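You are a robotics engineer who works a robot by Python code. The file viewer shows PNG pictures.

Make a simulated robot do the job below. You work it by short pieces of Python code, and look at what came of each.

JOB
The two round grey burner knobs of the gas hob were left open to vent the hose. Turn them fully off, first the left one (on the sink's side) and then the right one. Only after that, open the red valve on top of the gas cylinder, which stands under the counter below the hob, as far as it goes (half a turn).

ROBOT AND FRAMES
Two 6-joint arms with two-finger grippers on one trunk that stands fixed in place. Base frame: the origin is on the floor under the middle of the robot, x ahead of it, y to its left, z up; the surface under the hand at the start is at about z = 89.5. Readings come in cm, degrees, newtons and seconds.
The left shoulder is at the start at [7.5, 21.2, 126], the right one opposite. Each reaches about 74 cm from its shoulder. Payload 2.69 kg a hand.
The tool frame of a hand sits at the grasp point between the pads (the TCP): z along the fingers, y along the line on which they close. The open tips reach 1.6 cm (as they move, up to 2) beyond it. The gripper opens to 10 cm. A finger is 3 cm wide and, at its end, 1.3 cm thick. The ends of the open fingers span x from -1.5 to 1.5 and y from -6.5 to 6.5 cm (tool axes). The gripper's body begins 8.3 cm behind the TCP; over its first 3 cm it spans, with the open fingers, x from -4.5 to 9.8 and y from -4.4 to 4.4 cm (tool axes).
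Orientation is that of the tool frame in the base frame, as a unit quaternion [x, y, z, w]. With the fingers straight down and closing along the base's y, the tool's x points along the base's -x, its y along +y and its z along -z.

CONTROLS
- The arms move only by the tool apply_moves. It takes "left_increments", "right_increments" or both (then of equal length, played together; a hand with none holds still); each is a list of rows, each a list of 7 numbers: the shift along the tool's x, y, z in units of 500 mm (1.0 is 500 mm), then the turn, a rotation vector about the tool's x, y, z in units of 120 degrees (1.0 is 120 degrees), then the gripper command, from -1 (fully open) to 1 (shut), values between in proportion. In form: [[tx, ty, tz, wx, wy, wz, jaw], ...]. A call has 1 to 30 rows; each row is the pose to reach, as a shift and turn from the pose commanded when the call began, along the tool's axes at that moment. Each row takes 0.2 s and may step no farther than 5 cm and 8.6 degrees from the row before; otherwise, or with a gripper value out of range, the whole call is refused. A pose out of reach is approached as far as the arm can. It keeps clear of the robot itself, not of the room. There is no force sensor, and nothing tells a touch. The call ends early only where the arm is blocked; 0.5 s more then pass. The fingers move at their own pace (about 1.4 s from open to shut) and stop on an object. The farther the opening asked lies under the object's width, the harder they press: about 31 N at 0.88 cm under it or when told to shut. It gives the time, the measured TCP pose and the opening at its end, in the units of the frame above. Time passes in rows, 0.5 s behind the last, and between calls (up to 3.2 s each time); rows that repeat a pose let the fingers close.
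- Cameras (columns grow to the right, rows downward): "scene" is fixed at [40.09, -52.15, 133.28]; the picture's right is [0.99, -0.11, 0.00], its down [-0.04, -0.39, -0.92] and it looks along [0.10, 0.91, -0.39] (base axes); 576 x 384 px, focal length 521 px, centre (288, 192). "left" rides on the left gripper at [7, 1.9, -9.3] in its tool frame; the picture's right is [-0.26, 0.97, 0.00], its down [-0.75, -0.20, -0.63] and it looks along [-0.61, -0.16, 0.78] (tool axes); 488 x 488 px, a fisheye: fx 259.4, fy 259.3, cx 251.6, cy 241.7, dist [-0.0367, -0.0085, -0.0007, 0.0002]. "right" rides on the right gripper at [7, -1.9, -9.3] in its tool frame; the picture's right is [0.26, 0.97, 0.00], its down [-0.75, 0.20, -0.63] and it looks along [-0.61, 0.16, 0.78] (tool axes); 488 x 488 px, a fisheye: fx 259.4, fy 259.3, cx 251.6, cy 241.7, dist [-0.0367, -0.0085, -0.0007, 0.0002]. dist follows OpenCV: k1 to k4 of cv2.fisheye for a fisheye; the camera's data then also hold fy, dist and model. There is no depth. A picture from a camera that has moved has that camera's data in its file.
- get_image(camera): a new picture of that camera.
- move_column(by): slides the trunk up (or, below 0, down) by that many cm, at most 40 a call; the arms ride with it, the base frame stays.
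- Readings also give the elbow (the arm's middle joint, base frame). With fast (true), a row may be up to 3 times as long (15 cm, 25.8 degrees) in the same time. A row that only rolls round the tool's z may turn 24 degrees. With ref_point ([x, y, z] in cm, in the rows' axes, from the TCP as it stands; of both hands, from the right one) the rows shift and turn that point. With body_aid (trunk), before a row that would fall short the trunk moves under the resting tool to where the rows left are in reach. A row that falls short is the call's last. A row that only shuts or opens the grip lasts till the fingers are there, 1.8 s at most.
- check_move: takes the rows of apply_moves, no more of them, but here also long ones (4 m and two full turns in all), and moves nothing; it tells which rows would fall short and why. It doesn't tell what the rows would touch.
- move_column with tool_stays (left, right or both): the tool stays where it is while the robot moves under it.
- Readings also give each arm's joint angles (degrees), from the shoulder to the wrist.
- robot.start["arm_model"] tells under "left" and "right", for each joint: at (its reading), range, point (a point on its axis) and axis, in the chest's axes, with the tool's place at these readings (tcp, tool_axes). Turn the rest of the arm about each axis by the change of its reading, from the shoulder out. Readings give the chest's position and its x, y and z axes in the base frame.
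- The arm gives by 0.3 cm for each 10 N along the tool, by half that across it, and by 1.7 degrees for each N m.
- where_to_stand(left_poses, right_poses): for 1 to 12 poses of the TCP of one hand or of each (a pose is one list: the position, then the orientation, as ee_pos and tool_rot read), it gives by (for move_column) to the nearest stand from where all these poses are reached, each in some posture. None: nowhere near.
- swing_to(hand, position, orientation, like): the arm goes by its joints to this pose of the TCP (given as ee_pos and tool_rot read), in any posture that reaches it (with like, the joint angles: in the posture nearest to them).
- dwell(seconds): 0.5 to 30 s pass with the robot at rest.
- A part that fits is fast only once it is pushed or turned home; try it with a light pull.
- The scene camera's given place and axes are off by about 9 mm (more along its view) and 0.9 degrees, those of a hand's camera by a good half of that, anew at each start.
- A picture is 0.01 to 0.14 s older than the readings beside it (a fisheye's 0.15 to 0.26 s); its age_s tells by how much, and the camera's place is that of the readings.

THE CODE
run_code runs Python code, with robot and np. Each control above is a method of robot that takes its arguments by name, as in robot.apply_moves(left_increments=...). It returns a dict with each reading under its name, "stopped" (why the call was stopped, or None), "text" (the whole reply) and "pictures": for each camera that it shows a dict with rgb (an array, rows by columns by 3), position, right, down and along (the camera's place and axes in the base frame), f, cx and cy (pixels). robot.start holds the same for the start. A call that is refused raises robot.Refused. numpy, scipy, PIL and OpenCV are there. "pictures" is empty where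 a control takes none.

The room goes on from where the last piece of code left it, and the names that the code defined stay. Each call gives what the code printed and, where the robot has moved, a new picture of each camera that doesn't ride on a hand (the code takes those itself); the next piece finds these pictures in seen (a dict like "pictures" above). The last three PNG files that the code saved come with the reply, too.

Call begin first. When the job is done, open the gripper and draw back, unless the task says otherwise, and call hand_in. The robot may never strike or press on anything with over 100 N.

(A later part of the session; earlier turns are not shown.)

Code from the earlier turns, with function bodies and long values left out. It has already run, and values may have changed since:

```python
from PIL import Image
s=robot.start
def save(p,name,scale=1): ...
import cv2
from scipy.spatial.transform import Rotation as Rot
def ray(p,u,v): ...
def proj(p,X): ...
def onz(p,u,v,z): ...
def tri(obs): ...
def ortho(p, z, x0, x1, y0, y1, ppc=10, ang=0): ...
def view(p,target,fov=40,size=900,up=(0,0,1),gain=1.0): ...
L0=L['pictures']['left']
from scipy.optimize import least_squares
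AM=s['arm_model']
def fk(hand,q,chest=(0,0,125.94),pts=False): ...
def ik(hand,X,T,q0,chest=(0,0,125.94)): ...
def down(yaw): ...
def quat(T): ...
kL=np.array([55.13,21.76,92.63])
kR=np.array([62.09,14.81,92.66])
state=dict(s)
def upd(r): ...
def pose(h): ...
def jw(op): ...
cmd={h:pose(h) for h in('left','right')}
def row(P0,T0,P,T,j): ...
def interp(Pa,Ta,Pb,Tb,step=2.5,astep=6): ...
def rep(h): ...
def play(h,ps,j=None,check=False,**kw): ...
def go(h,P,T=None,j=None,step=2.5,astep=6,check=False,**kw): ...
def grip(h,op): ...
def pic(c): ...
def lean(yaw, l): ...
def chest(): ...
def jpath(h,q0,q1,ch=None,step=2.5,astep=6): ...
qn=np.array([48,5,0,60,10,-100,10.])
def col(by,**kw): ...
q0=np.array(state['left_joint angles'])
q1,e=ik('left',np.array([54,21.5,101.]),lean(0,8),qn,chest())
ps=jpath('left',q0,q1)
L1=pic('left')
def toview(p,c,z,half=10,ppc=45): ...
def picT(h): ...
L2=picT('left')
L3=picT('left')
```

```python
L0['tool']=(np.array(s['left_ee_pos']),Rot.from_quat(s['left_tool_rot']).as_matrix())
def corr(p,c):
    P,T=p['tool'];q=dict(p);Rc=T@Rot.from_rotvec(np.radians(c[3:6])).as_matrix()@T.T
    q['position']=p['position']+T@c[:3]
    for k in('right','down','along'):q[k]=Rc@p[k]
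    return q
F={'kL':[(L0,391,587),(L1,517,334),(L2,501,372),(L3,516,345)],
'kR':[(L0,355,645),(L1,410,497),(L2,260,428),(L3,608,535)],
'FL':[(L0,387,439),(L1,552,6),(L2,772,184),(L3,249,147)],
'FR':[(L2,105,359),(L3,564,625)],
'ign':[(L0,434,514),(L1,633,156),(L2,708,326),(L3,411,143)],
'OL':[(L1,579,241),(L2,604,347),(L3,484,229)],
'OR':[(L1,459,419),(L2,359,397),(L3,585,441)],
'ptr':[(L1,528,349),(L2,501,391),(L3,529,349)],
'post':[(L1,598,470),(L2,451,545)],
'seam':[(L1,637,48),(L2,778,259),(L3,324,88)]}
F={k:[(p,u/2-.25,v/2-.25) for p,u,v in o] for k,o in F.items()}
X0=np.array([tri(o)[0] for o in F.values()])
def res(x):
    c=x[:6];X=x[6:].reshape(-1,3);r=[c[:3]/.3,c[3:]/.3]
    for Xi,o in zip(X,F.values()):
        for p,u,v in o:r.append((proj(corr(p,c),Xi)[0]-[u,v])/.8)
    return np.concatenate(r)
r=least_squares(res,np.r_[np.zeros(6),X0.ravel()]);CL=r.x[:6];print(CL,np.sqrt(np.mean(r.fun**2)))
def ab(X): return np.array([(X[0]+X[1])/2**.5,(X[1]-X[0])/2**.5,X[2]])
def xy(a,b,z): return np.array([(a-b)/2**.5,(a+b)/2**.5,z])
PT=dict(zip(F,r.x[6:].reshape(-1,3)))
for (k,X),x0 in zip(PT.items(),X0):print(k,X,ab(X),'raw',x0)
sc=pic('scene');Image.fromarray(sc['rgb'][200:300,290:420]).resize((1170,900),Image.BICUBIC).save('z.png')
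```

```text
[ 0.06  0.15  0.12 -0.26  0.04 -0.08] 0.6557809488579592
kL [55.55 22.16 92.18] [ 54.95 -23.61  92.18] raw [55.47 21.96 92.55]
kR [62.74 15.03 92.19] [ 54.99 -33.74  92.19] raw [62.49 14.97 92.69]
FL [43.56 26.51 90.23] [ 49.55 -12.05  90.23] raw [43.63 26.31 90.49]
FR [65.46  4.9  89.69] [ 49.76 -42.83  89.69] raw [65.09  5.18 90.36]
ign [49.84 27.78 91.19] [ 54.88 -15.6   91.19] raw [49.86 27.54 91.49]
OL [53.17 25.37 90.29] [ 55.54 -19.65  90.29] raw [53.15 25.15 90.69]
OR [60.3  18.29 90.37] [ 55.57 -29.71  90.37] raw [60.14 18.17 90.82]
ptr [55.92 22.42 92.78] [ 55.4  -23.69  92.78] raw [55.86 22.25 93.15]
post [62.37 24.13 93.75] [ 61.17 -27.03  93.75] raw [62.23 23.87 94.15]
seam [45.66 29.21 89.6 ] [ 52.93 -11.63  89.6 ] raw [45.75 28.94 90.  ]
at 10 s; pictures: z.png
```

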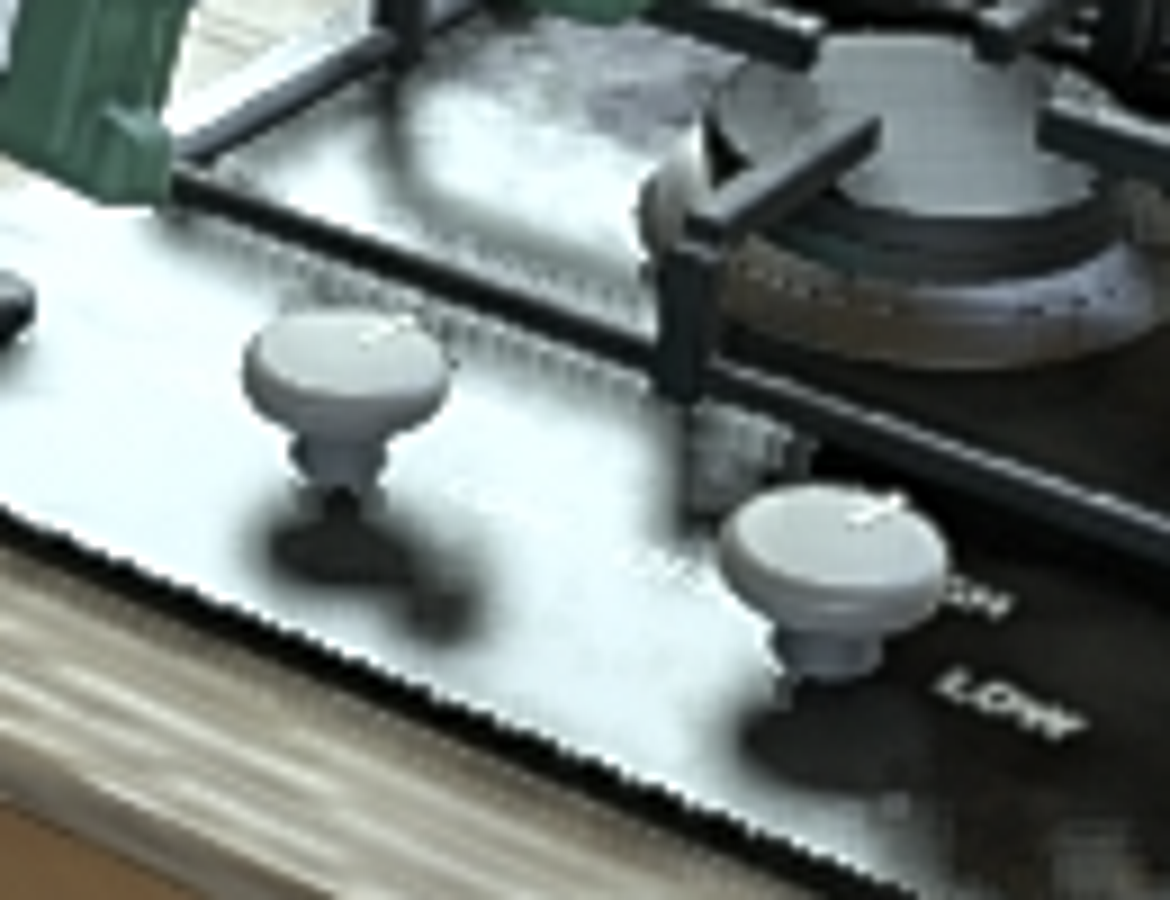

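```python
kL=np.array([55.52,22.12,92.3]);kR=np.array([62.68,15.02,92.3])
grip('left',5.6)
go('left',[kL[0],kL[1],95.5],down(-55),step=1.5)
def cp(h='left'):
    p=picT(h);return corr(p,CL) if h=='left' else p
p=cp();im=cv2.resize(p['rgb'],None,fx=2,fy=2,interpolation=cv2.INTER_CUBIC)
for t in np.linspace(0,2*np.pi,24):
    u,v=proj(p,kL+1.9*np.array([np.cos(t),np.sin(t),0]))[0];cv2.circle(im,(int(2*u+1),int(2*v+1)),1,(255,0,0),-1)
u,v=proj(p,pose('left')[0])[0];cv2.circle(im,(int(2*u+1),int(2*v+1)),3,(255,255,0),-1)
Image.fromarray(im).save('a.png')
sc=pic('scene');Image.fromarray(sc['rgb'][170:290,260:410]).resize((1050,840),Image.BICUBIC).save('z.png')
```

```text
err 0.12 cm 0.2 deg
left pos [55.04 21.71 99.61] z [-0.  0. -1.] y [ 0.82  0.57 -0.  ] open 5.54 q [47.9, 5.7, 0.0, 64.7, 9.9, -110.5, -43.0] elb [31.07, 20.77, 114.56] chest 131.58 t 11.5
err 0.10 cm 0.2 deg
left pos [55.48 22.16 95.58] z [-0.  0. -1.] y [ 0.82  0.57 -0.  ] open 5.54 q [47.9, 5.6, 0.0, 54.6, 9.3, -100.7, -44.7] elb [31.07, 20.77, 114.56] chest 131.58 t 12.6
at 13 s; pictures: scene, a.png, z.png
```

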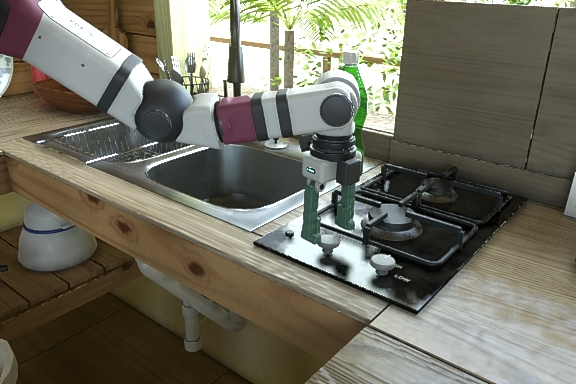

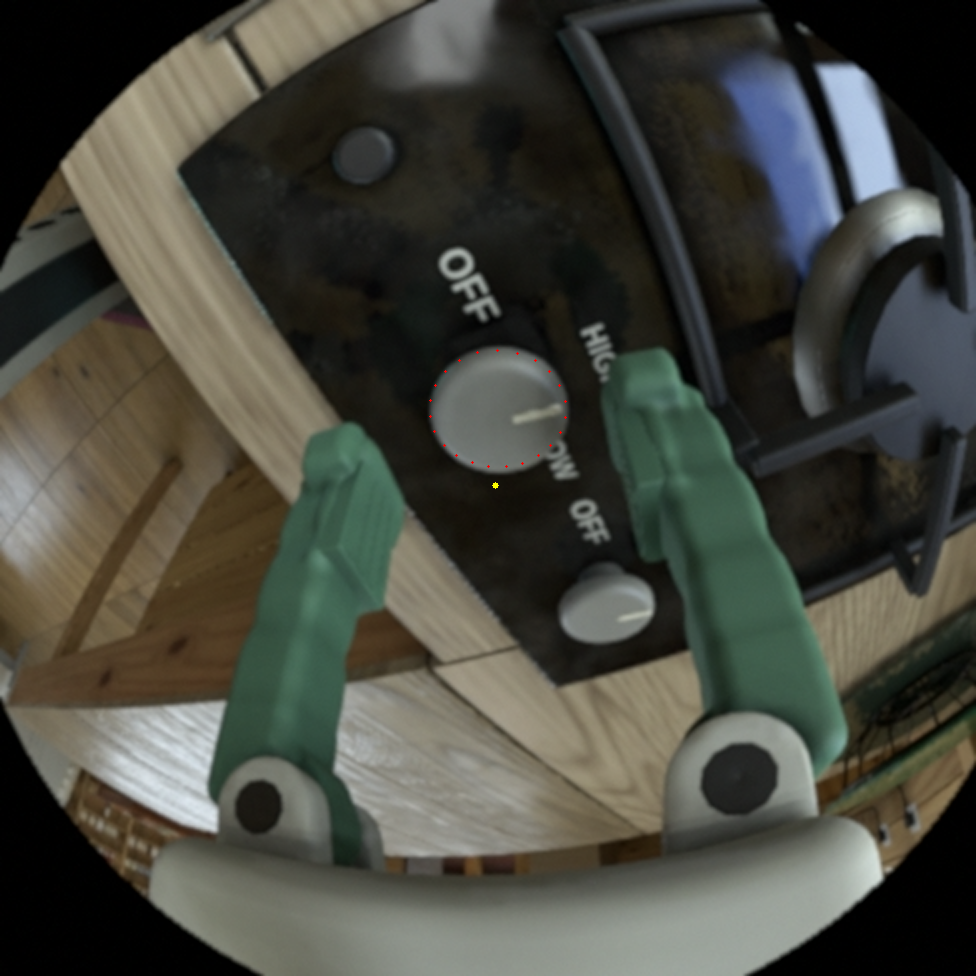

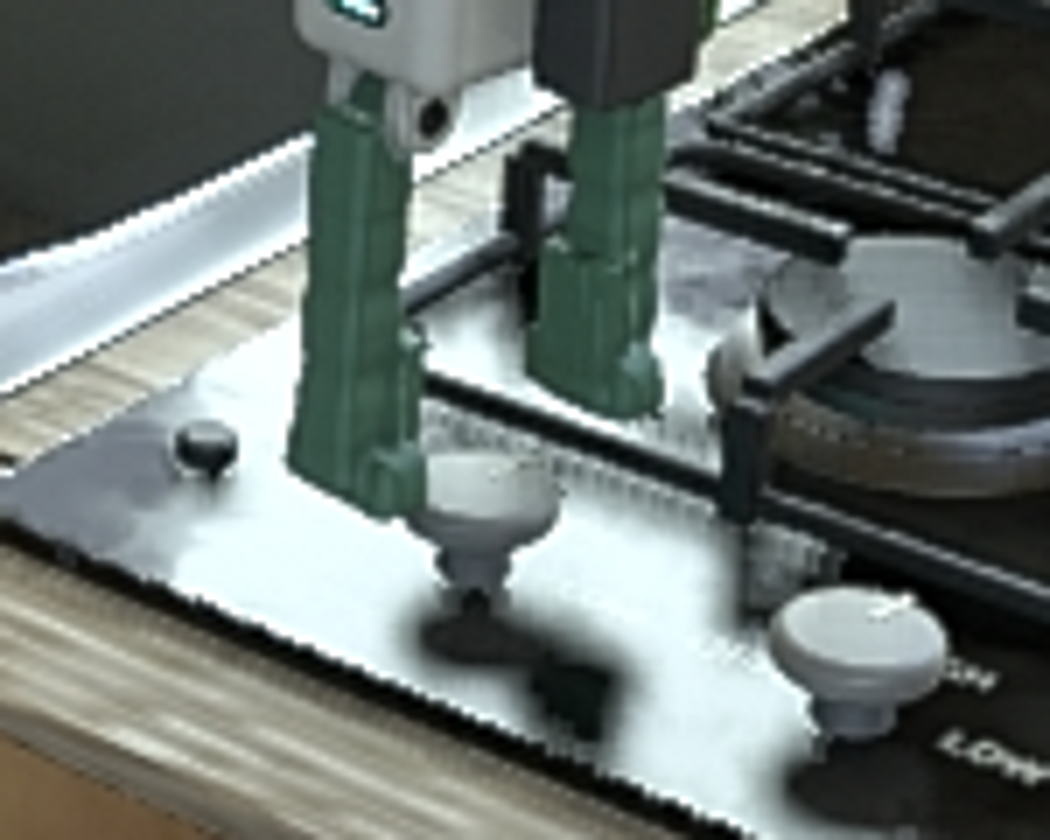

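```python
go('left',[kL[0],kL[1],92.8],down(-55),step=1)
grip('left',2.8)
pa=cp()
go('left',[kL[0],kL[1],92.8],down(-25),astep=5)
pb=cp()
Image.fromarray(np.hstack([toview(pa,kL,92.8,6,45),toview(pb,kL,92.8,6,45)])).save('o.png')
save(pb,'a.png',2)
```

```text
err 0.09 cm 0.2 deg
left pos [55.55 22.15 92.72] z [-0.  0. -1.] y [ 0.82  0.57 -0.  ] open 5.54 q [48.3, 4.9, 0.0, 47.3, 8.8, -93.8, -45.3] elb [31.25, 20.08, 114.3] chest 131.58 t 13.6
err 0.14 cm 0.2 deg
left pos [55.58 22.19 92.69] z [ 0.  0. -1.] y [0.82 0.57 0.  ] open 3.37 q [47.8, 4.9, 0.0, 48.4, 8.7, -93.9, -45.3] elb [31.18, 19.9, 114.35] chest 131.58 t 15.2
err 0.18 cm 0.0 deg
left pos [55.68 22.16 92.74] z [ 0.  0. -1.] y [0.42 0.91 0.  ] open 3.37 q [47.7, 4.8, 0.0, 48.6, 8.6, -94.1, -15.1] elb [31.2, 20.14, 114.32] chest 131.76 t 17.0
at 17 s; pictures: scene, o.png, a.png
```

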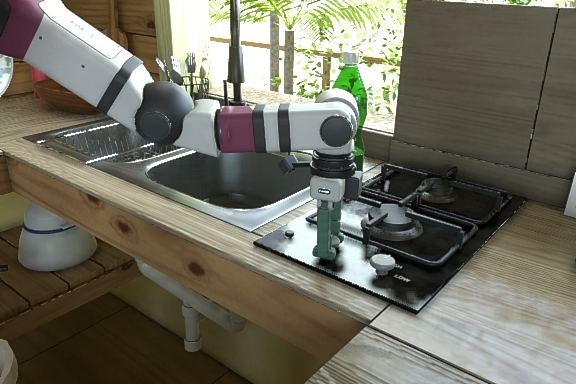

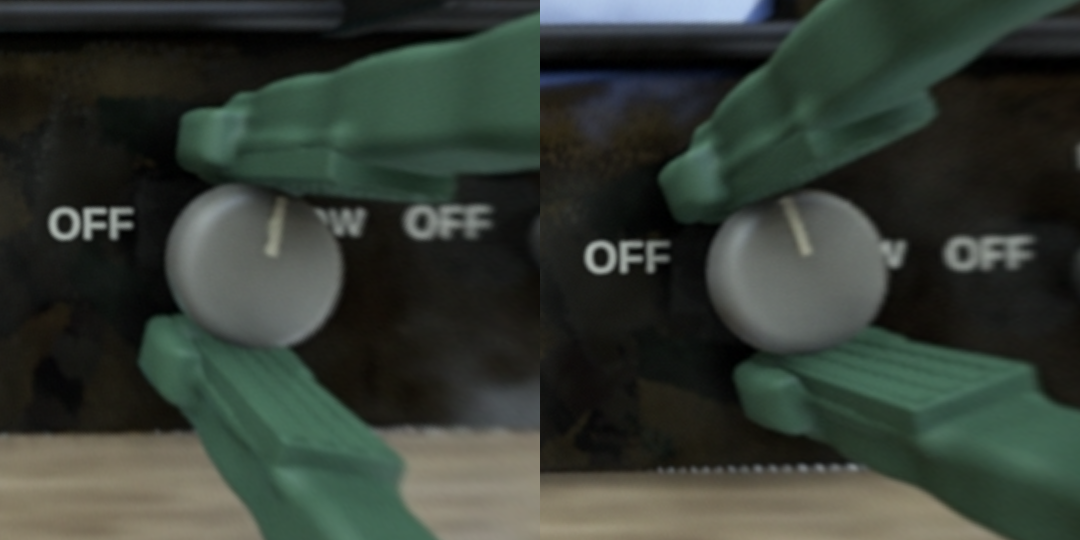

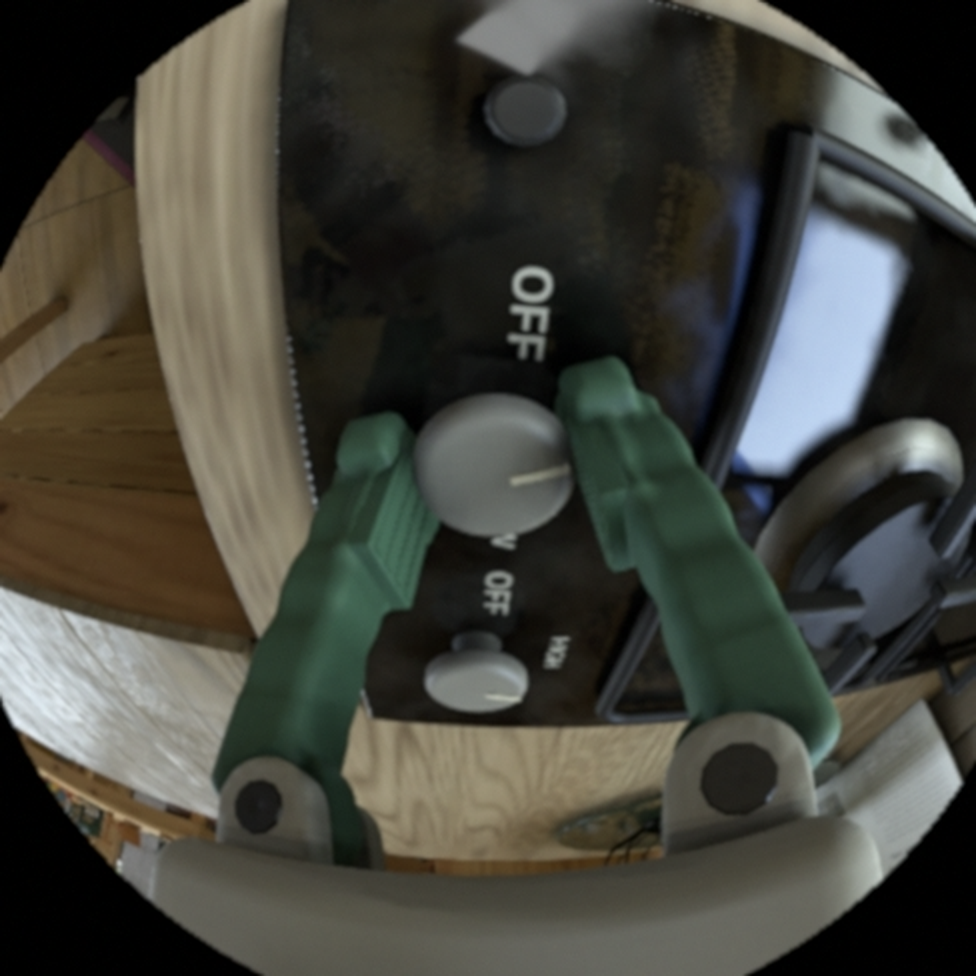

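```python
go('left',[kL[0],kL[1],92.8],down(43),astep=5)
pa=cp()
go('left',[kL[0],kL[1],92.8],down(51),astep=2)
pb=cp()
Image.fromarray(np.hstack([toview(pa,kL,92.8,6,45),toview(pb,kL,92.8,6,45)])).save('o.png')
save(pb,'a.png',2)
```

```text
err 0.17 cm 0.6 deg
left pos [55.44 22.23 92.7 ] z [-0.  0. -1.] y [-0.67  0.74  0.  ] open 3.37 q [47.7, 4.8, 0.0, 48.5, 8.4, -94.3, 52.3] elb [30.84, 20.17, 114.28] chest 131.76 t 20.2
err 0.18 cm 0.7 deg
left pos [55.47 22.12 92.63] z [-0. -0. -1.] y [-0.77  0.64  0.  ] open 3.4 q [47.6, 4.8, 0.0, 48.8, 8.7, -94.4, 60.3] elb [30.84, 20.17, 114.28] chest 131.58 t 21.3
at 21 s; pictures: scene, o.png, a.png
```

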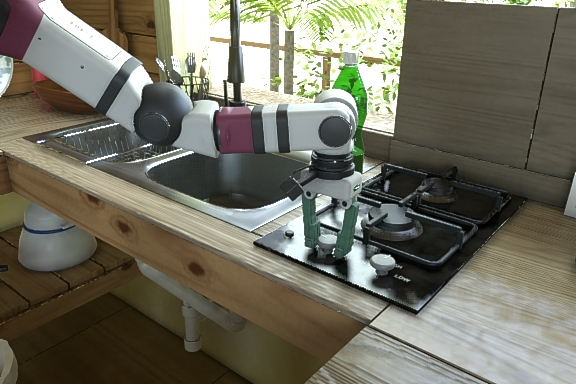

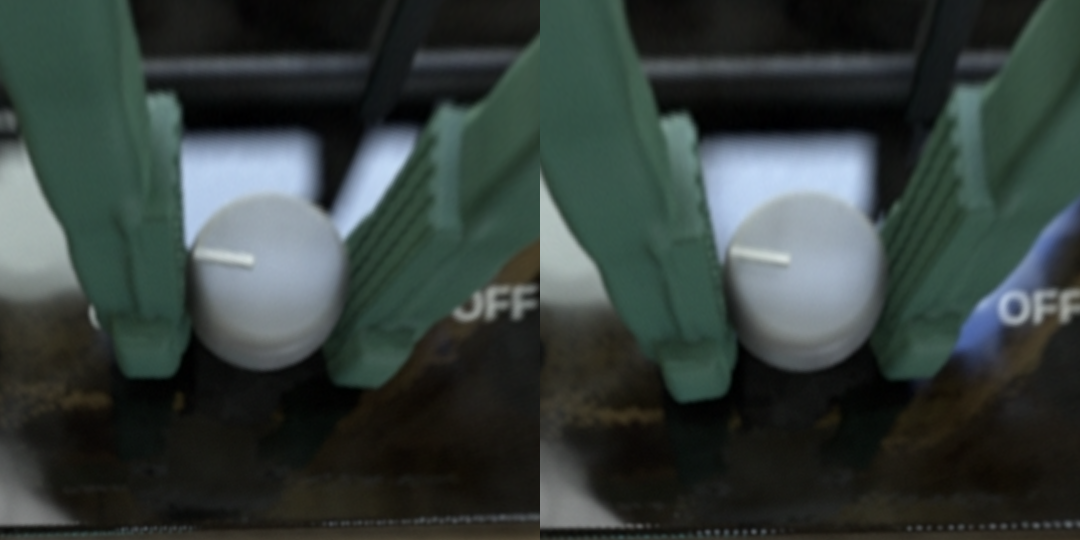

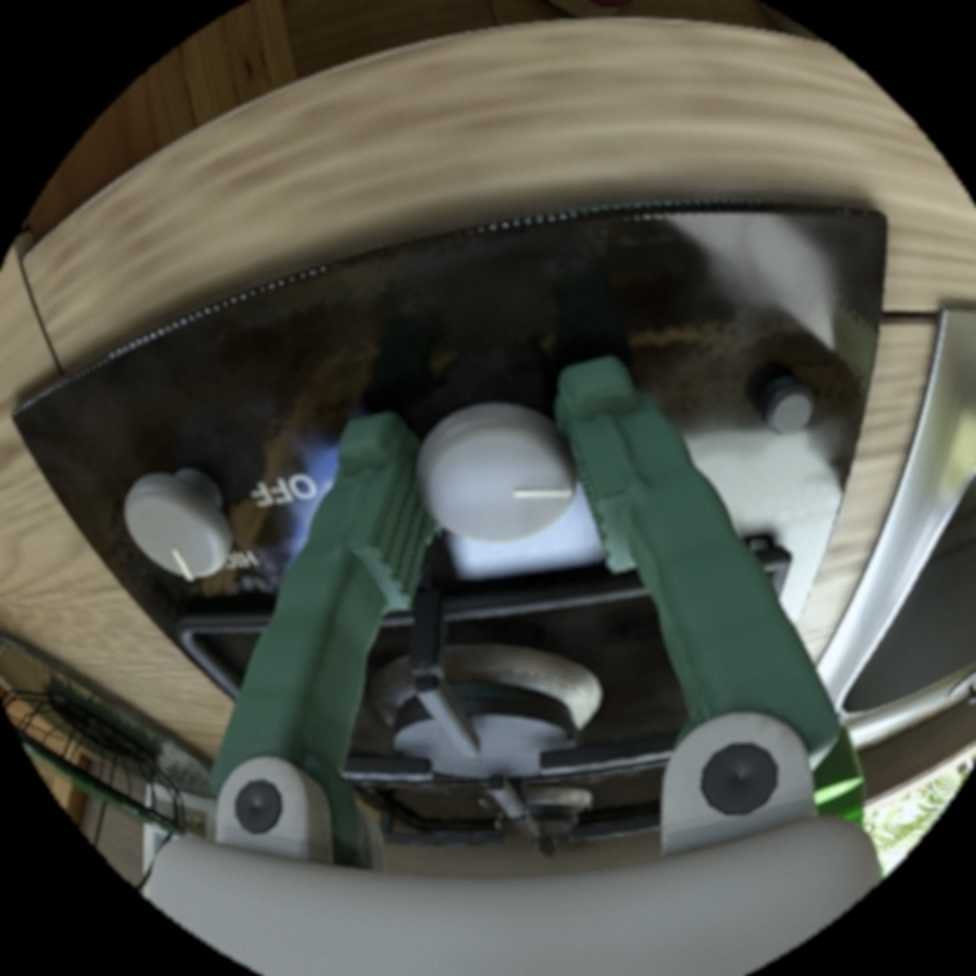

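```python
grip('left',5.6)
go('left',[kL[0],kL[1],98.5],down(51),step=1.5)
go('left',[kL[0]+2,kL[1]-2,99.5],lean(-25,6),astep=8)
pa=cp()
def mark(im,c,k,half,ppc):
    im=im.copy();d=ab(k)-ab(c);u=int((half-d[1])*ppc);v=int((half-d[0])*ppc);cv2.circle(im,(u,v),3,(255,0,0),-1);return im
c=(kL+kR)/2
a=mark(mark(toview(corr(L3,CL),c,90.3,12,45),c,kL,12,45),c,kR,12,45)[300:780]
b=mark(mark(toview(pa,c,92.8,12,45),c,kL,12,45),c,kR,12,45)[300:780]
Image.fromarray(np.vstack([a,b])).save('o.png')
```

```text
err 0.11 cm 0.3 deg
left pos [55.44 22.18 92.75] z [-0. -0. -1.] y [-0.78  0.63  0.  ] open 5.64 q [47.6, 4.9, 0.0, 48.9, 8.8, -94.5, 60.8] elb [31.29, 20.11, 114.28] chest 131.65 t 23.1
err 0.33 cm 0.3 deg
left pos [55.31 22.13 98.75] z [-0. -0. -1.] y [-0.78  0.63  0.  ] open 5.64 q [48.4, 6.2, 0.0, 61.4, 10.3, -107.8, 62.4] elb [31.55, 20.56, 114.43] chest 131.65 t 24.3
err 0.09 cm 0.4 deg
left pos [57.43 20.1  99.51] z [ 0.09 -0.05 -0.99] y [ 0.43  0.9  -0.  ] open 5.64 q [49.2, 5.0, 0.0, 62.5, 11.0, -103.5, -12.4] elb [31.16, 19.83, 114.81] chest 131.65 t 26.7
at 27 s; pictures: scene, o.png
```

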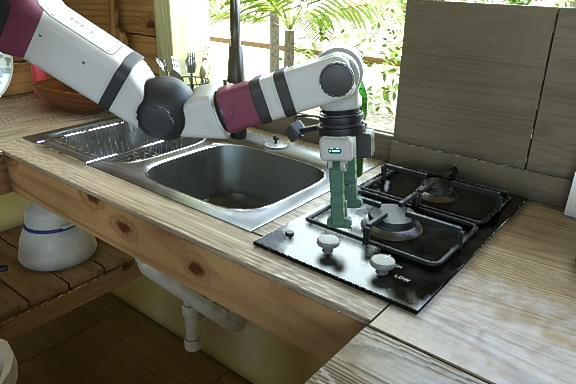

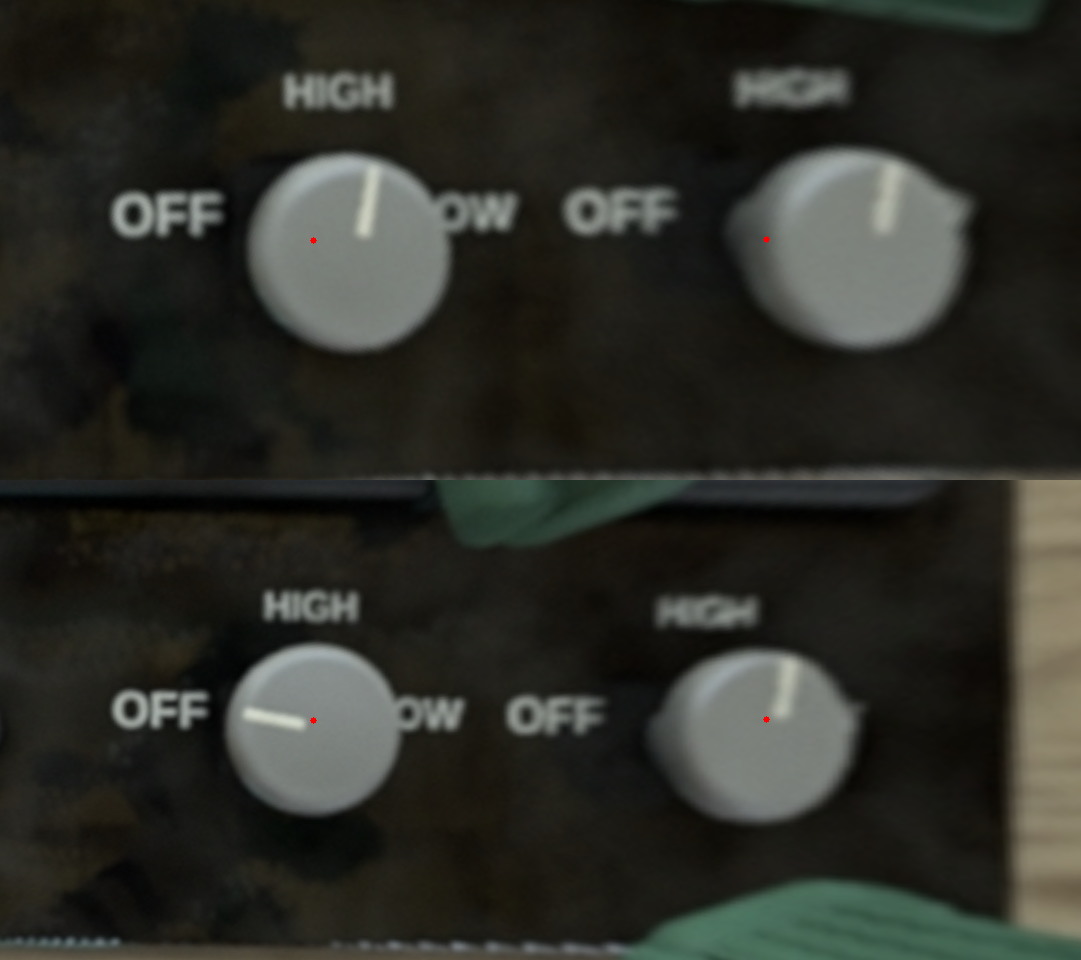

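```python
def aim(z,xhint=(0,0,1)):
    z=np.array(z,float);z/=np.linalg.norm(z);x=np.array(xhint,float);x=x-z*(x@z);x/=np.linalg.norm(x)
    return np.stack([x,np.cross(z,x),z],1)
def iks(h,X,T,ch,n=30,tol=.05):
    rng=np.random.default_rng(0);rg=np.array(AM[h]['range']);out=[]
    for i in range(n):
        q,e=ik(h,X,T,rng.uniform(rg[:,0],rg[:,1]),ch)
        if e<tol and not any(np.abs(q-o).max()<3 for o in out):out.append(q)
    return out
for q in([0,0,0,0,0,0,0],[-30,10,0,120,0,0,0],[-30,20,0,120,0,0,0],[-45,20,0,130,0,0,0],[-20,20,0,130,0,0,0]):
    X,T,P=fk('right',q,(0,0,0),True);print(q,'elb',P[3],ab(P[3]),'wr',P[5],ab(P[5]),'tcp',X,ab(X),'z',T[:,2],'x',T[:,0])
```

```text
[0, 0, 0, 0, 0, 0, 0] elb [  9.74 -21.24 -28.76] [ -8.13 -21.91 -28.76] wr [  6.99 -26.93 -52.3 ] [-14.1  -23.98 -52.3 ] tcp [  7.   -26.92 -72.8 ] [-14.09 -23.98 -72.8 ] z [ 0.  0. -1.] x [-1.  0. -0.]
[-30, 10, 0, 120, 0, 0, 0] elb [ -5.85 -25.44 -25.75] [-22.12 -13.85 -25.75] wr [ 17.29 -32.97 -27.02] [-11.08 -35.54 -27.02] tcp [ 37.76 -34.2  -26.7 ] [  2.51 -50.88 -26.7 ] z [ 1.   -0.06  0.02] x [ 0.   -0.19 -0.98]
[-30, 20, 0, 120, 0, 0, 0] elb [ -5.94 -30.27 -24.43] [-25.61 -17.21 -24.43] wr [ 17.73 -36.01 -25.29] [-12.93 -38.   -25.29] tcp [ 38.22 -35.52 -25.45] [  1.91 -52.14 -25.45] z [ 1.    0.02 -0.01] x [ 0.   -0.34 -0.94]
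[-45, 20, 0, 130, 0, 0, 0] elb [-12.72 -29.01 -20.32] [-29.51 -11.51 -20.32] wr [ 10.67 -35.19 -23.24] [-17.34 -32.42 -23.24] tcp [ 31.08 -35.09 -25.14] [ -2.83 -46.79 -25.14] z [ 1.    0.   -0.09] x [-0.09 -0.33 -0.94]
[-20, 20, 0, 130, 0, 0, 0] elb [ -0.9  -30.81 -26.17] [-22.42 -21.15 -26.17] wr [ 22.25 -33.95 -19.22] [ -8.27 -39.73 -19.22] tcp [ 41.5  -31.25 -12.72] [  7.25 -51.44 -12.72] z [0.94 0.13 0.32] x [ 0.34 -0.31 -0.89]
at 27 s; pictures: none, as the robot has not moved
```

```python
X,T,P=fk('right',[-42,2,0,128,0,0,0],chest(),True);W=P[5];print(W,ab(W),P[3])
Tz=aim([np.cos(np.radians(57)),np.sin(np.radians(57)),0.15])
sol=iks('right',W+20.5*Tz[:,2],Tz,chest())
for q in sol:print(q)
q0=np.array(state['right_joint angles'])
def show(h,q0,q1,n=10,ch=None):
    ch=chest() if ch is None else ch
    for i in range(n+1):
        q=q0+(q1-q0)*i/n;X,T,P=fk(h,q,ch,True)
        print(q.round(),'tcp',X.round(),ab(X)[:2].round(),'wr',P[5].round(),ab(P[5])[:2].round(),'elb',P[3].round(),ab(P[3])[:2].round(),'x',T[:,0].round(1))
for q in sol: show('right',q0,q);print()
```

```text
[ 11.19 -30.59 105.44] [-13.72 -29.54 105.44] [-10.81 -20.54 108.42]
[-44.2   35.05   0.   137.56 133.6  -45.03  78.46]
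[ -42.64   11.62    0.    114.81  -60.12   68.73 -111.36]
[ 114.    6.    0.    6. -156.  115. -159.] tcp [ 53.   1. 133.] [ 38. -36.] wr [ 53.   1. 154.] [ 38. -36.] elb [ 33. -11. 146.] [ 16. -31.] x [-1. -0. -0.]
[  98.    9.    0.   20. -127.   99. -135.] tcp [ 57.   7. 132.] [ 45. -35.] wr [ 56.  -5. 149.] [ 36. -43.] elb [ 37. -15. 139.] [ 15. -36.] x [-1.   0.3  0.1]
[  83.   12.    0.   33.  -98.   83. -111.] tcp [ 59.   6. 136.] [ 47. -37.] wr [ 58. -13. 143.] [ 32. -50.] elb [ 38. -19. 132.] [ 13. -40.] x [-0.7  0.3  0.6]
[ 67.  15.   0.  46. -69.  67. -88.] tcp [ 61.  -1. 139.] [ 43. -44.] wr [ 57. -21. 135.] [ 26. -55.] elb [ 36. -22. 124.] [ 10. -41.] x [-0.3 -0.1  0.9]
[ 51.  18.   0.  59. -40.  51. -64.] tcp [ 62. -13. 139.] [ 35. -53.] wr [ 54. -28. 127.] [ 19. -58.] elb [ 32. -26. 117.] [  5. -41.] x [ 0.2 -0.7  0.7]
[ 35.  21.   0.  72. -11.  35. -40.] tcp [ 62. -26. 133.] [ 26. -63.] wr [ 50. -33. 119.] [ 11. -59.] elb [ 27. -29. 112.] [ -2. -40.] x [ 0.5 -0.8 -0.1]
[ 19.  24.   0.  85.  18.  19. -16.] tcp [ 60. -35. 123.] [ 18. -68.] wr [ 43. -37. 112.] [  4. -57.] elb [ 20. -32. 108.] [ -9. -36.] x [ 0.5 -0.3 -0.8]
[ 3. 26.  0. 98. 47.  3.  7.] tcp [ 56. -37. 111.] [ 13. -66.] wr [ 36. -39. 106.] [ -2. -53.] elb [ 11. -34. 106.] [-16. -32.] x [ 0.2  0.5 -0.9]
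[-13.  29.   0. 111.  76. -13.  31.] tcp [ 47. -32. 102.] [ 11. -56.] wr [ 28. -38. 103.] [ -7. -46.] elb [  3. -35. 107.] [-23. -27.] x [-0.3  0.9 -0.2]
[-28.  32.   0. 124. 105. -29.  55.] tcp [ 35. -22. 101.] [  9. -41.] wr [ 19. -35. 103.] [-11. -38.] elb [ -5. -36. 109.] [-29. -22.] x [-0.4  0.6  0.6]
[-44.  35.   0. 138. 134. -45.  78.] tcp [ 22. -14. 108.] [  6. -25.] wr [ 11. -31. 105.] [-14. -30.] elb [-11. -36. 114.] [-33. -17.] x [-0.1 -0.1  1. ]

[ 114.    6.    0.    6. -156.  115. -159.] tcp [ 53.   1. 133.] [ 38. -36.] wr [ 53.   1. 154.] [ 38. -36.] elb [ 33. -11. 146.] [ 16. -31.] x [-1. -0. -0.]
[  99.    7.    0.   17. -147.  110. -154.] tcp [ 55.   2. 126.] [ 40. -37.] wr [ 56.  -2. 146.] [ 38. -41.] elb [ 36. -14. 139.] [ 16. -35.] x [-1.   0.   0.1]
[  83.    7.    0.   28. -137.  106. -149.] tcp [ 56.   2. 119.] [ 41. -38.] wr [ 58.  -6. 138.] [ 36. -45.] elb [ 37. -16. 131.] [ 15. -38.] x [-1.   0.1  0.2]
[  67.    8.    0.   39. -127.  101. -145.] tcp [ 55.   2. 113.] [ 40. -37.] wr [ 57. -11. 130.] [ 33. -48.] elb [ 36. -19. 123.] [ 12. -39.] x [-0.9  0.2  0.3]
[  51.    8.    0.   50. -118.   96. -140.] tcp [ 52.   1. 108.] [ 37. -36.] wr [ 55. -15. 122.] [ 28. -49.] elb [ 32. -21. 116.] [  8. -38.] x [-0.9  0.2  0.4]
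[  36.    9.    0.   61. -108.   92. -135.] tcp [ 48.  -1. 105.] [ 33. -35.] wr [ 50. -19. 115.] [ 22. -49.] elb [ 27. -24. 110.] [  2. -36.] x [-0.8  0.2  0.6]
[  20.   10.    0.   71.  -99.   87. -130.] tcp [ 44.  -3. 103.] [ 29. -33.] wr [ 43. -23. 109.] [ 15. -47.] elb [ 20. -25. 106.] [ -4. -32.] x [-0.7  0.2  0.7]
[   4.   10.    0.   82.  -89.   83. -126.] tcp [ 38.  -6. 102.] [ 23. -31.] wr [ 36. -26. 105.] [  7. -43.] elb [ 12. -26. 104.] [-10. -27.] x [-0.5  0.2  0.8]
[ -11.   11.    0.   93.  -79.   78. -121.] tcp [ 33.  -8. 103.] [ 17. -29.] wr [ 27. -28. 103.] [ -1. -39.] elb [  4. -27. 103.] [-16. -21.] x [-0.4  0.1  0.9]
[ -27.   11.    0.  104.  -70.   73. -116.] tcp [ 27. -11. 105.] [ 11. -27.] wr [ 19. -30. 103.] [ -8. -34.] elb [ -4. -26. 105.] [-22. -15.] x [-0.2  0.   1. ]
[ -43.   12.    0.  115.  -60.   69. -111.] tcp [ 22. -14. 108.] [  6. -25.] wr [ 11. -31. 105.] [-14. -30.] elb [-12. -25. 109.] [-26. -10.] x [-0.1 -0.1  1. ]
at 27 s; pictures: none, as the robot has not moved
```

```python
W=np.array([8.5,-27.5,106.5]);Tz=aim([np.cos(np.radians(50)),np.sin(np.radians(50)),0.15])
qs,e=ik('right',W+20.5*Tz[:,2],Tz,sol[1],chest());print(qs,e)
show('right',q0,qs)
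def swing(h,P,T,like):
    r=upd(robot.swing_to(hand=h,position=list(map(float,P)),orientation=quat(T),like=list(map(float,like))))
    if r['stopped']:print(r['text'])
    cmd[h]=pose(h);rep(h);return r
try:
    swing('right',W+20.5*Tz[:,2],Tz,qs)
    save(pic('right'),'r.png',2)
except robot.Refused as e: print(e)
```

```text
[ -49.16    2.64    0.    119.73  -65.2    67.54 -112.35] 1.0473242611378423e-13
[ 114.    6.    0.    6. -156.  115. -159.] tcp [ 53.   1. 133.] [ 38. -36.] wr [ 53.   1. 154.] [ 38. -36.] elb [ 33. -11. 146.] [ 16. -31.] x [-1. -0. -0.]
[  98.    6.    0.   18. -147.  110. -154.] tcp [ 55.   2. 126.] [ 40. -37.] wr [ 56.  -2. 146.] [ 39. -41.] elb [ 36. -13. 138.] [ 16. -35.] x [-1.   0.   0.1]
[  82.    6.    0.   29. -138.  106. -150.] tcp [ 55.   3. 118.] [ 41. -37.] wr [ 58.  -5. 137.] [ 37. -44.] elb [ 37. -16. 130.] [ 15. -37.] x [-1.   0.1  0.2]
[  65.    5.    0.   40. -129.  101. -145.] tcp [ 53.   3. 112.] [ 40. -35.] wr [ 57.  -9. 128.] [ 34. -46.] elb [ 35. -18. 122.] [ 12. -38.] x [-0.9  0.1  0.3]
[  49.    5.    0.   52. -120.   96. -140.] tcp [ 50.   3. 107.] [ 38. -34.] wr [ 53. -13. 120.] [ 29. -47.] elb [ 31. -20. 115.] [  8. -36.] x [-0.9  0.2  0.4]
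[  33.    5.    0.   63. -111.   91. -136.] tcp [ 46.   2. 104.] [ 34. -31.] wr [ 48. -16. 113.] [ 22. -46.] elb [ 25. -22. 109.] [  3. -33.] x [-0.8  0.2  0.6]
[  16.    4.    0.   74. -102.   87. -131.] tcp [ 41.  -0. 102.] [ 29. -29.] wr [ 41. -20. 108.] [ 15. -43.] elb [ 18. -23. 105.] [ -3. -29.] x [-0.7  0.2  0.7]
[  -0.    4.    0.   86.  -93.   82. -126.] tcp [ 36.  -3. 102.] [ 24. -28.] wr [ 33. -23. 104.] [  7. -40.] elb [ 10. -23. 103.] [-10. -23.] x [-0.5  0.2  0.8]
[ -16.    3.    0.   97.  -83.   77. -122.] tcp [ 31.  -6. 103.] [ 18. -26.] wr [ 25. -25. 103.] [ -0. -35.] elb [  1. -23. 103.] [-15. -17.] x [-0.4  0.1  0.9]
[ -33.    3.    0.  108.  -74.   72. -117.] tcp [ 26.  -9. 106.] [ 12. -25.] wr [ 16. -27. 104.] [ -7. -30.] elb [ -7. -22. 106.] [-20. -11.] x [-0.2  0.   1. ]
[ -49.    3.    0.  120.  -65.   68. -112.] tcp [ 22. -12. 110.] [  7. -24.] wr [  8. -27. 107.] [-13. -25.] elb [-14. -20. 111.] [-24.  -5.] x [-0.1 -0.1  1. ]
it found no way there; nothing moved
at 27 s; pictures: scene
```

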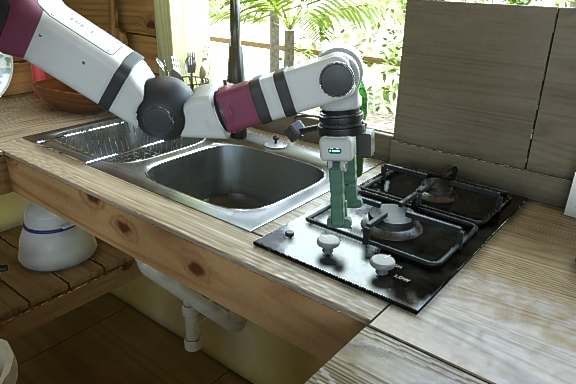

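```python
ps=jpath('right',q0,qs,step=4,astep=7.5);print(len(ps))
play('right',ps,check=True)
```

```text
22
every row is in reach
at 27 s; pictures: scene
```

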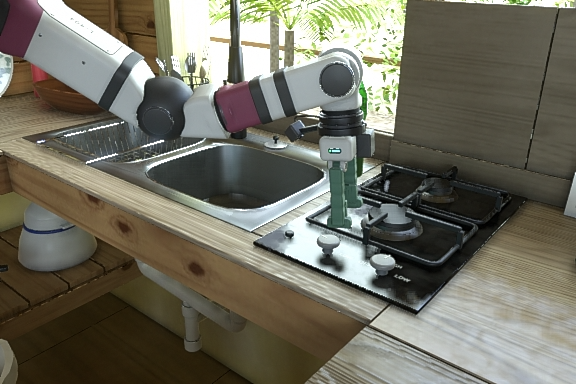

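```python
play('right',ps[:8]);print(q0+(qs-q0)*8/len(ps))
save(pic('right'),'r.png',2)
```

```text
err 0.25 cm 0.3 deg
right pos [ 51.38   3.09 108.8 ] z [-0.16  0.71 -0.69] y [0.38 0.69 0.61] open 9.96 q [54.2, 5.0, 0.0, 48.5, -123.1, 97.9, -141.6] elb [32.85, -19.42, 117.41] chest 132.05 t 28.8
[  54.8     5.03    0.     47.68 -123.17   97.74 -141.97]
at 29 s; pictures: scene, r.png
```

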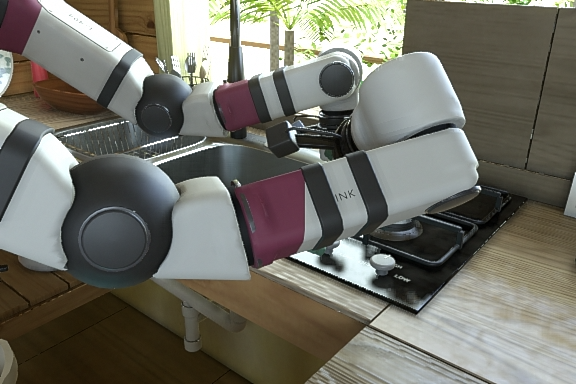

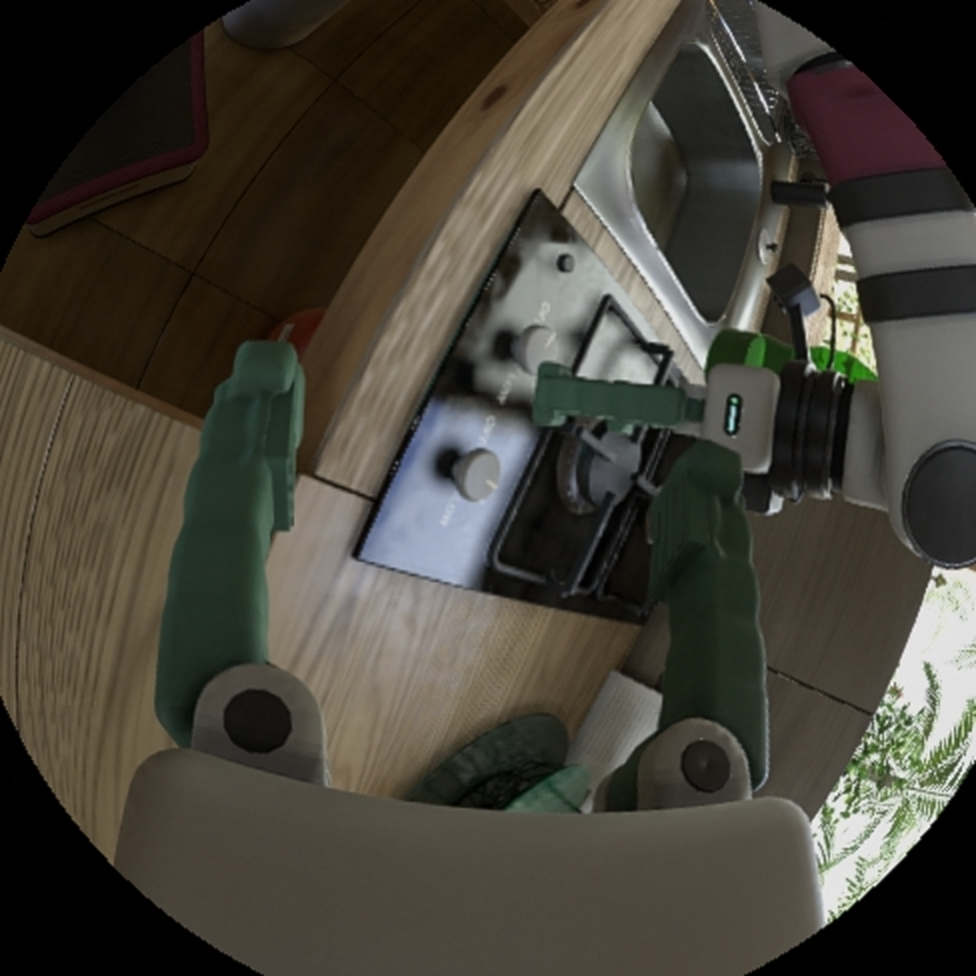

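```python
play('right',ps[8:15]);Ra=picT('right')
play('right',ps[15:]);Rb=picT('right')
save(Ra,'a.png',2);save(Rb,'r.png',2)
```

```text
err 0.32 cm 0.5 deg
right pos [ 36.88  -2.19 101.66] z [ 0.11  0.98 -0.15] y [ 0.83 -0.01  0.55] open 9.96 q [2.1, 3.7, 0.0, 83.8, -94.3, 82.8, -127.3] elb [11.0, -23.24, 103.41] chest 132.08 t 31.0
err 0.23 cm 0.3 deg
right pos [ 21.61 -12.17 109.63] z [0.64 0.76 0.15] y [ 0.77 -0.64 -0.  ] open 9.96 q [-49.0, 3.0, 0.0, 119.0, -64.9, 67.5, -112.8] elb [-13.54, -20.6, 111.55] chest 132.08 t 33.0
at 33 s; pictures: scene, a.png, r.png
```

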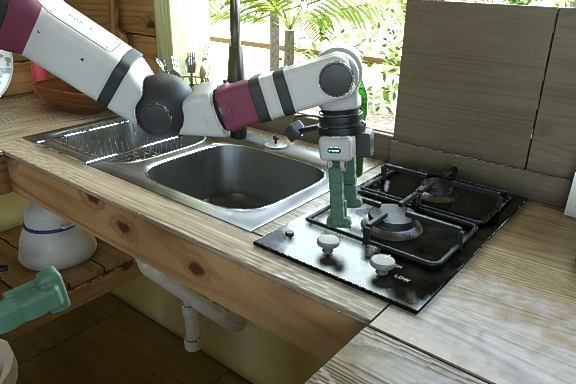

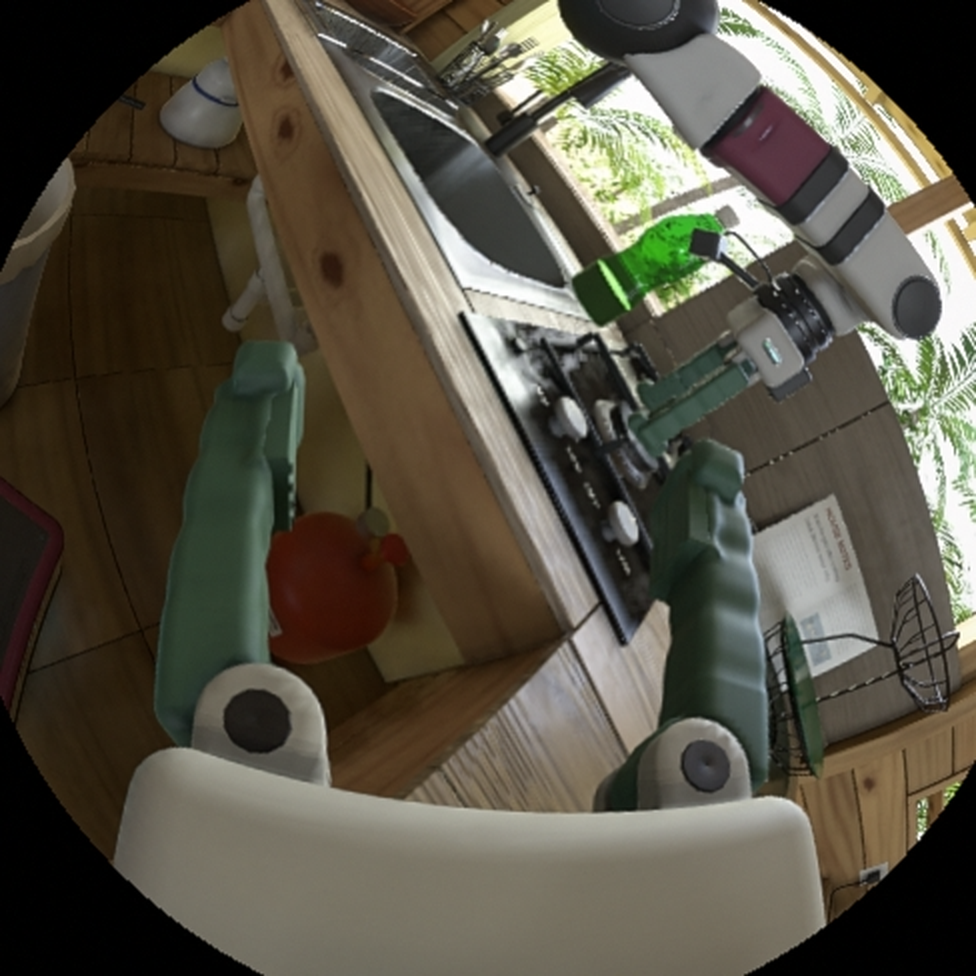

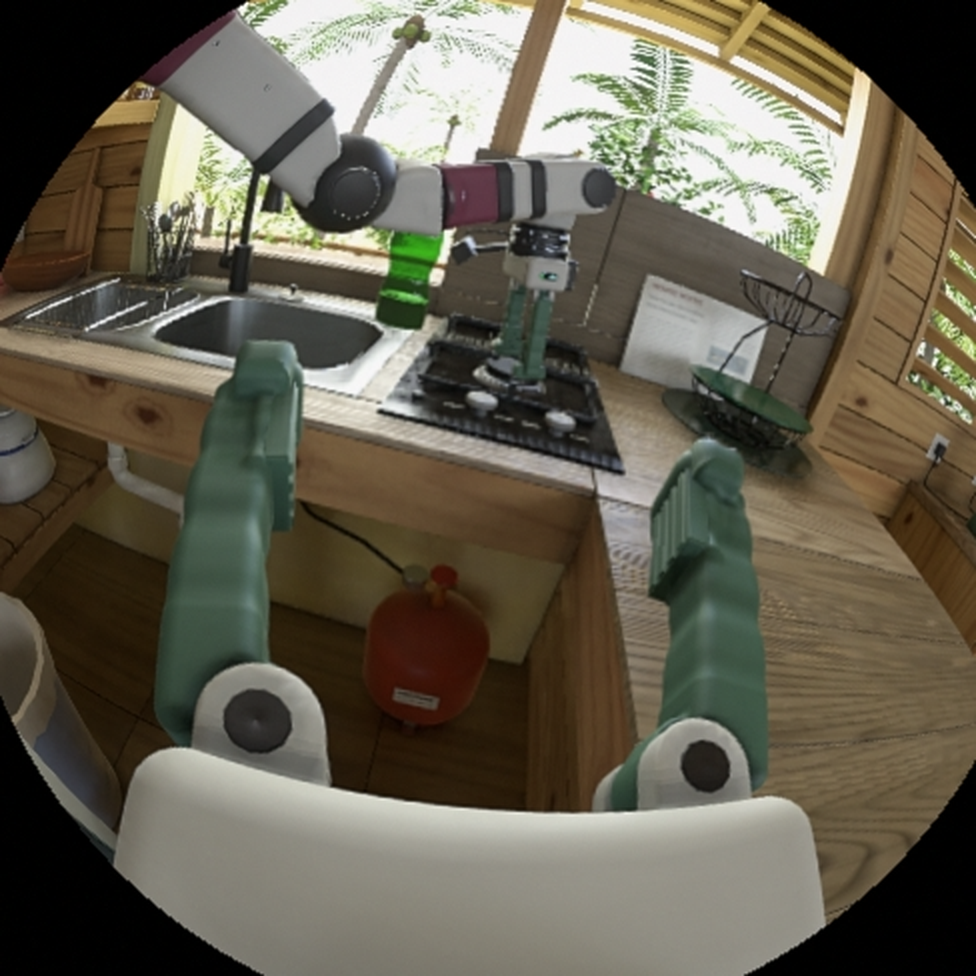

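```python
go('left',[kR[0]-1,kR[1]+.5,99.5],lean(-52,10),astep=6)
col(123.5-chest()[2],tool_stays='left')
go('left',[kR[0],kR[1],96],lean(-52,10),step=1.5)
def overlay(p,k,r=1.9,name='a.png'):
    im=cv2.resize(p['rgb'],None,fx=2,fy=2,interpolation=cv2.INTER_CUBIC)
    for t in np.linspace(0,2*np.pi,24):
        u,v=proj(p,k+r*np.array([np.cos(t),np.sin(t),0]))[0];cv2.circle(im,(int(2*u+1),int(2*v+1)),1,(255,0,0),-1)
    Image.fromarray(im).save(name)
p=cp();overlay(p,kR)
play('left',[(kR+[0,0,.5],lean(y,10)) for y in range(-52,48,5)],check=True)
```

```text
err 0.35 cm 0.5 deg
left pos [61.36 15.46 99.63] z [ 0.1  -0.13 -0.99] y [0.79 0.62 0.  ] open 5.64 q [62.3, 3.7, 0.0, 36.0, 16.6, -87.7, -38.8] elb [34.47, 17.63, 121.04] chest 132.13 t 34.5
left pos [61.35 15.5  99.61] z [ 0.11 -0.13 -0.99] y [0.79 0.62 0.  ] open 5.64 q [64.8, 5.9, 0.0, 50.9, 19.0, -104.6, -34.5] elb [35.24, 18.3, 113.74] chest 123.45 t 36.4
right pos [ 21.61 -12.   100.93] z [0.64 0.76 0.14] y [ 0.77 -0.64 -0.  ] open 9.96 q [-48.9, 2.9, 0.0, 118.7, -64.9, 67.7, -113.0] elb [-13.78, -20.13, 102.53] chest 123.45 t 36.4
err 0.09 cm 0.2 deg
left pos [62.64 14.97 96.06] z [ 0.11 -0.14 -0.98] y [ 0.79  0.62 -0.  ] open 5.64 q [67.9, 5.1, 0.0, 35.7, 19.0, -92.3, -37.4] elb [36.18, 17.73, 115.05] chest 123.45 t 37.4
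every row is in reach
at 37 s; pictures: scene, a.png
```

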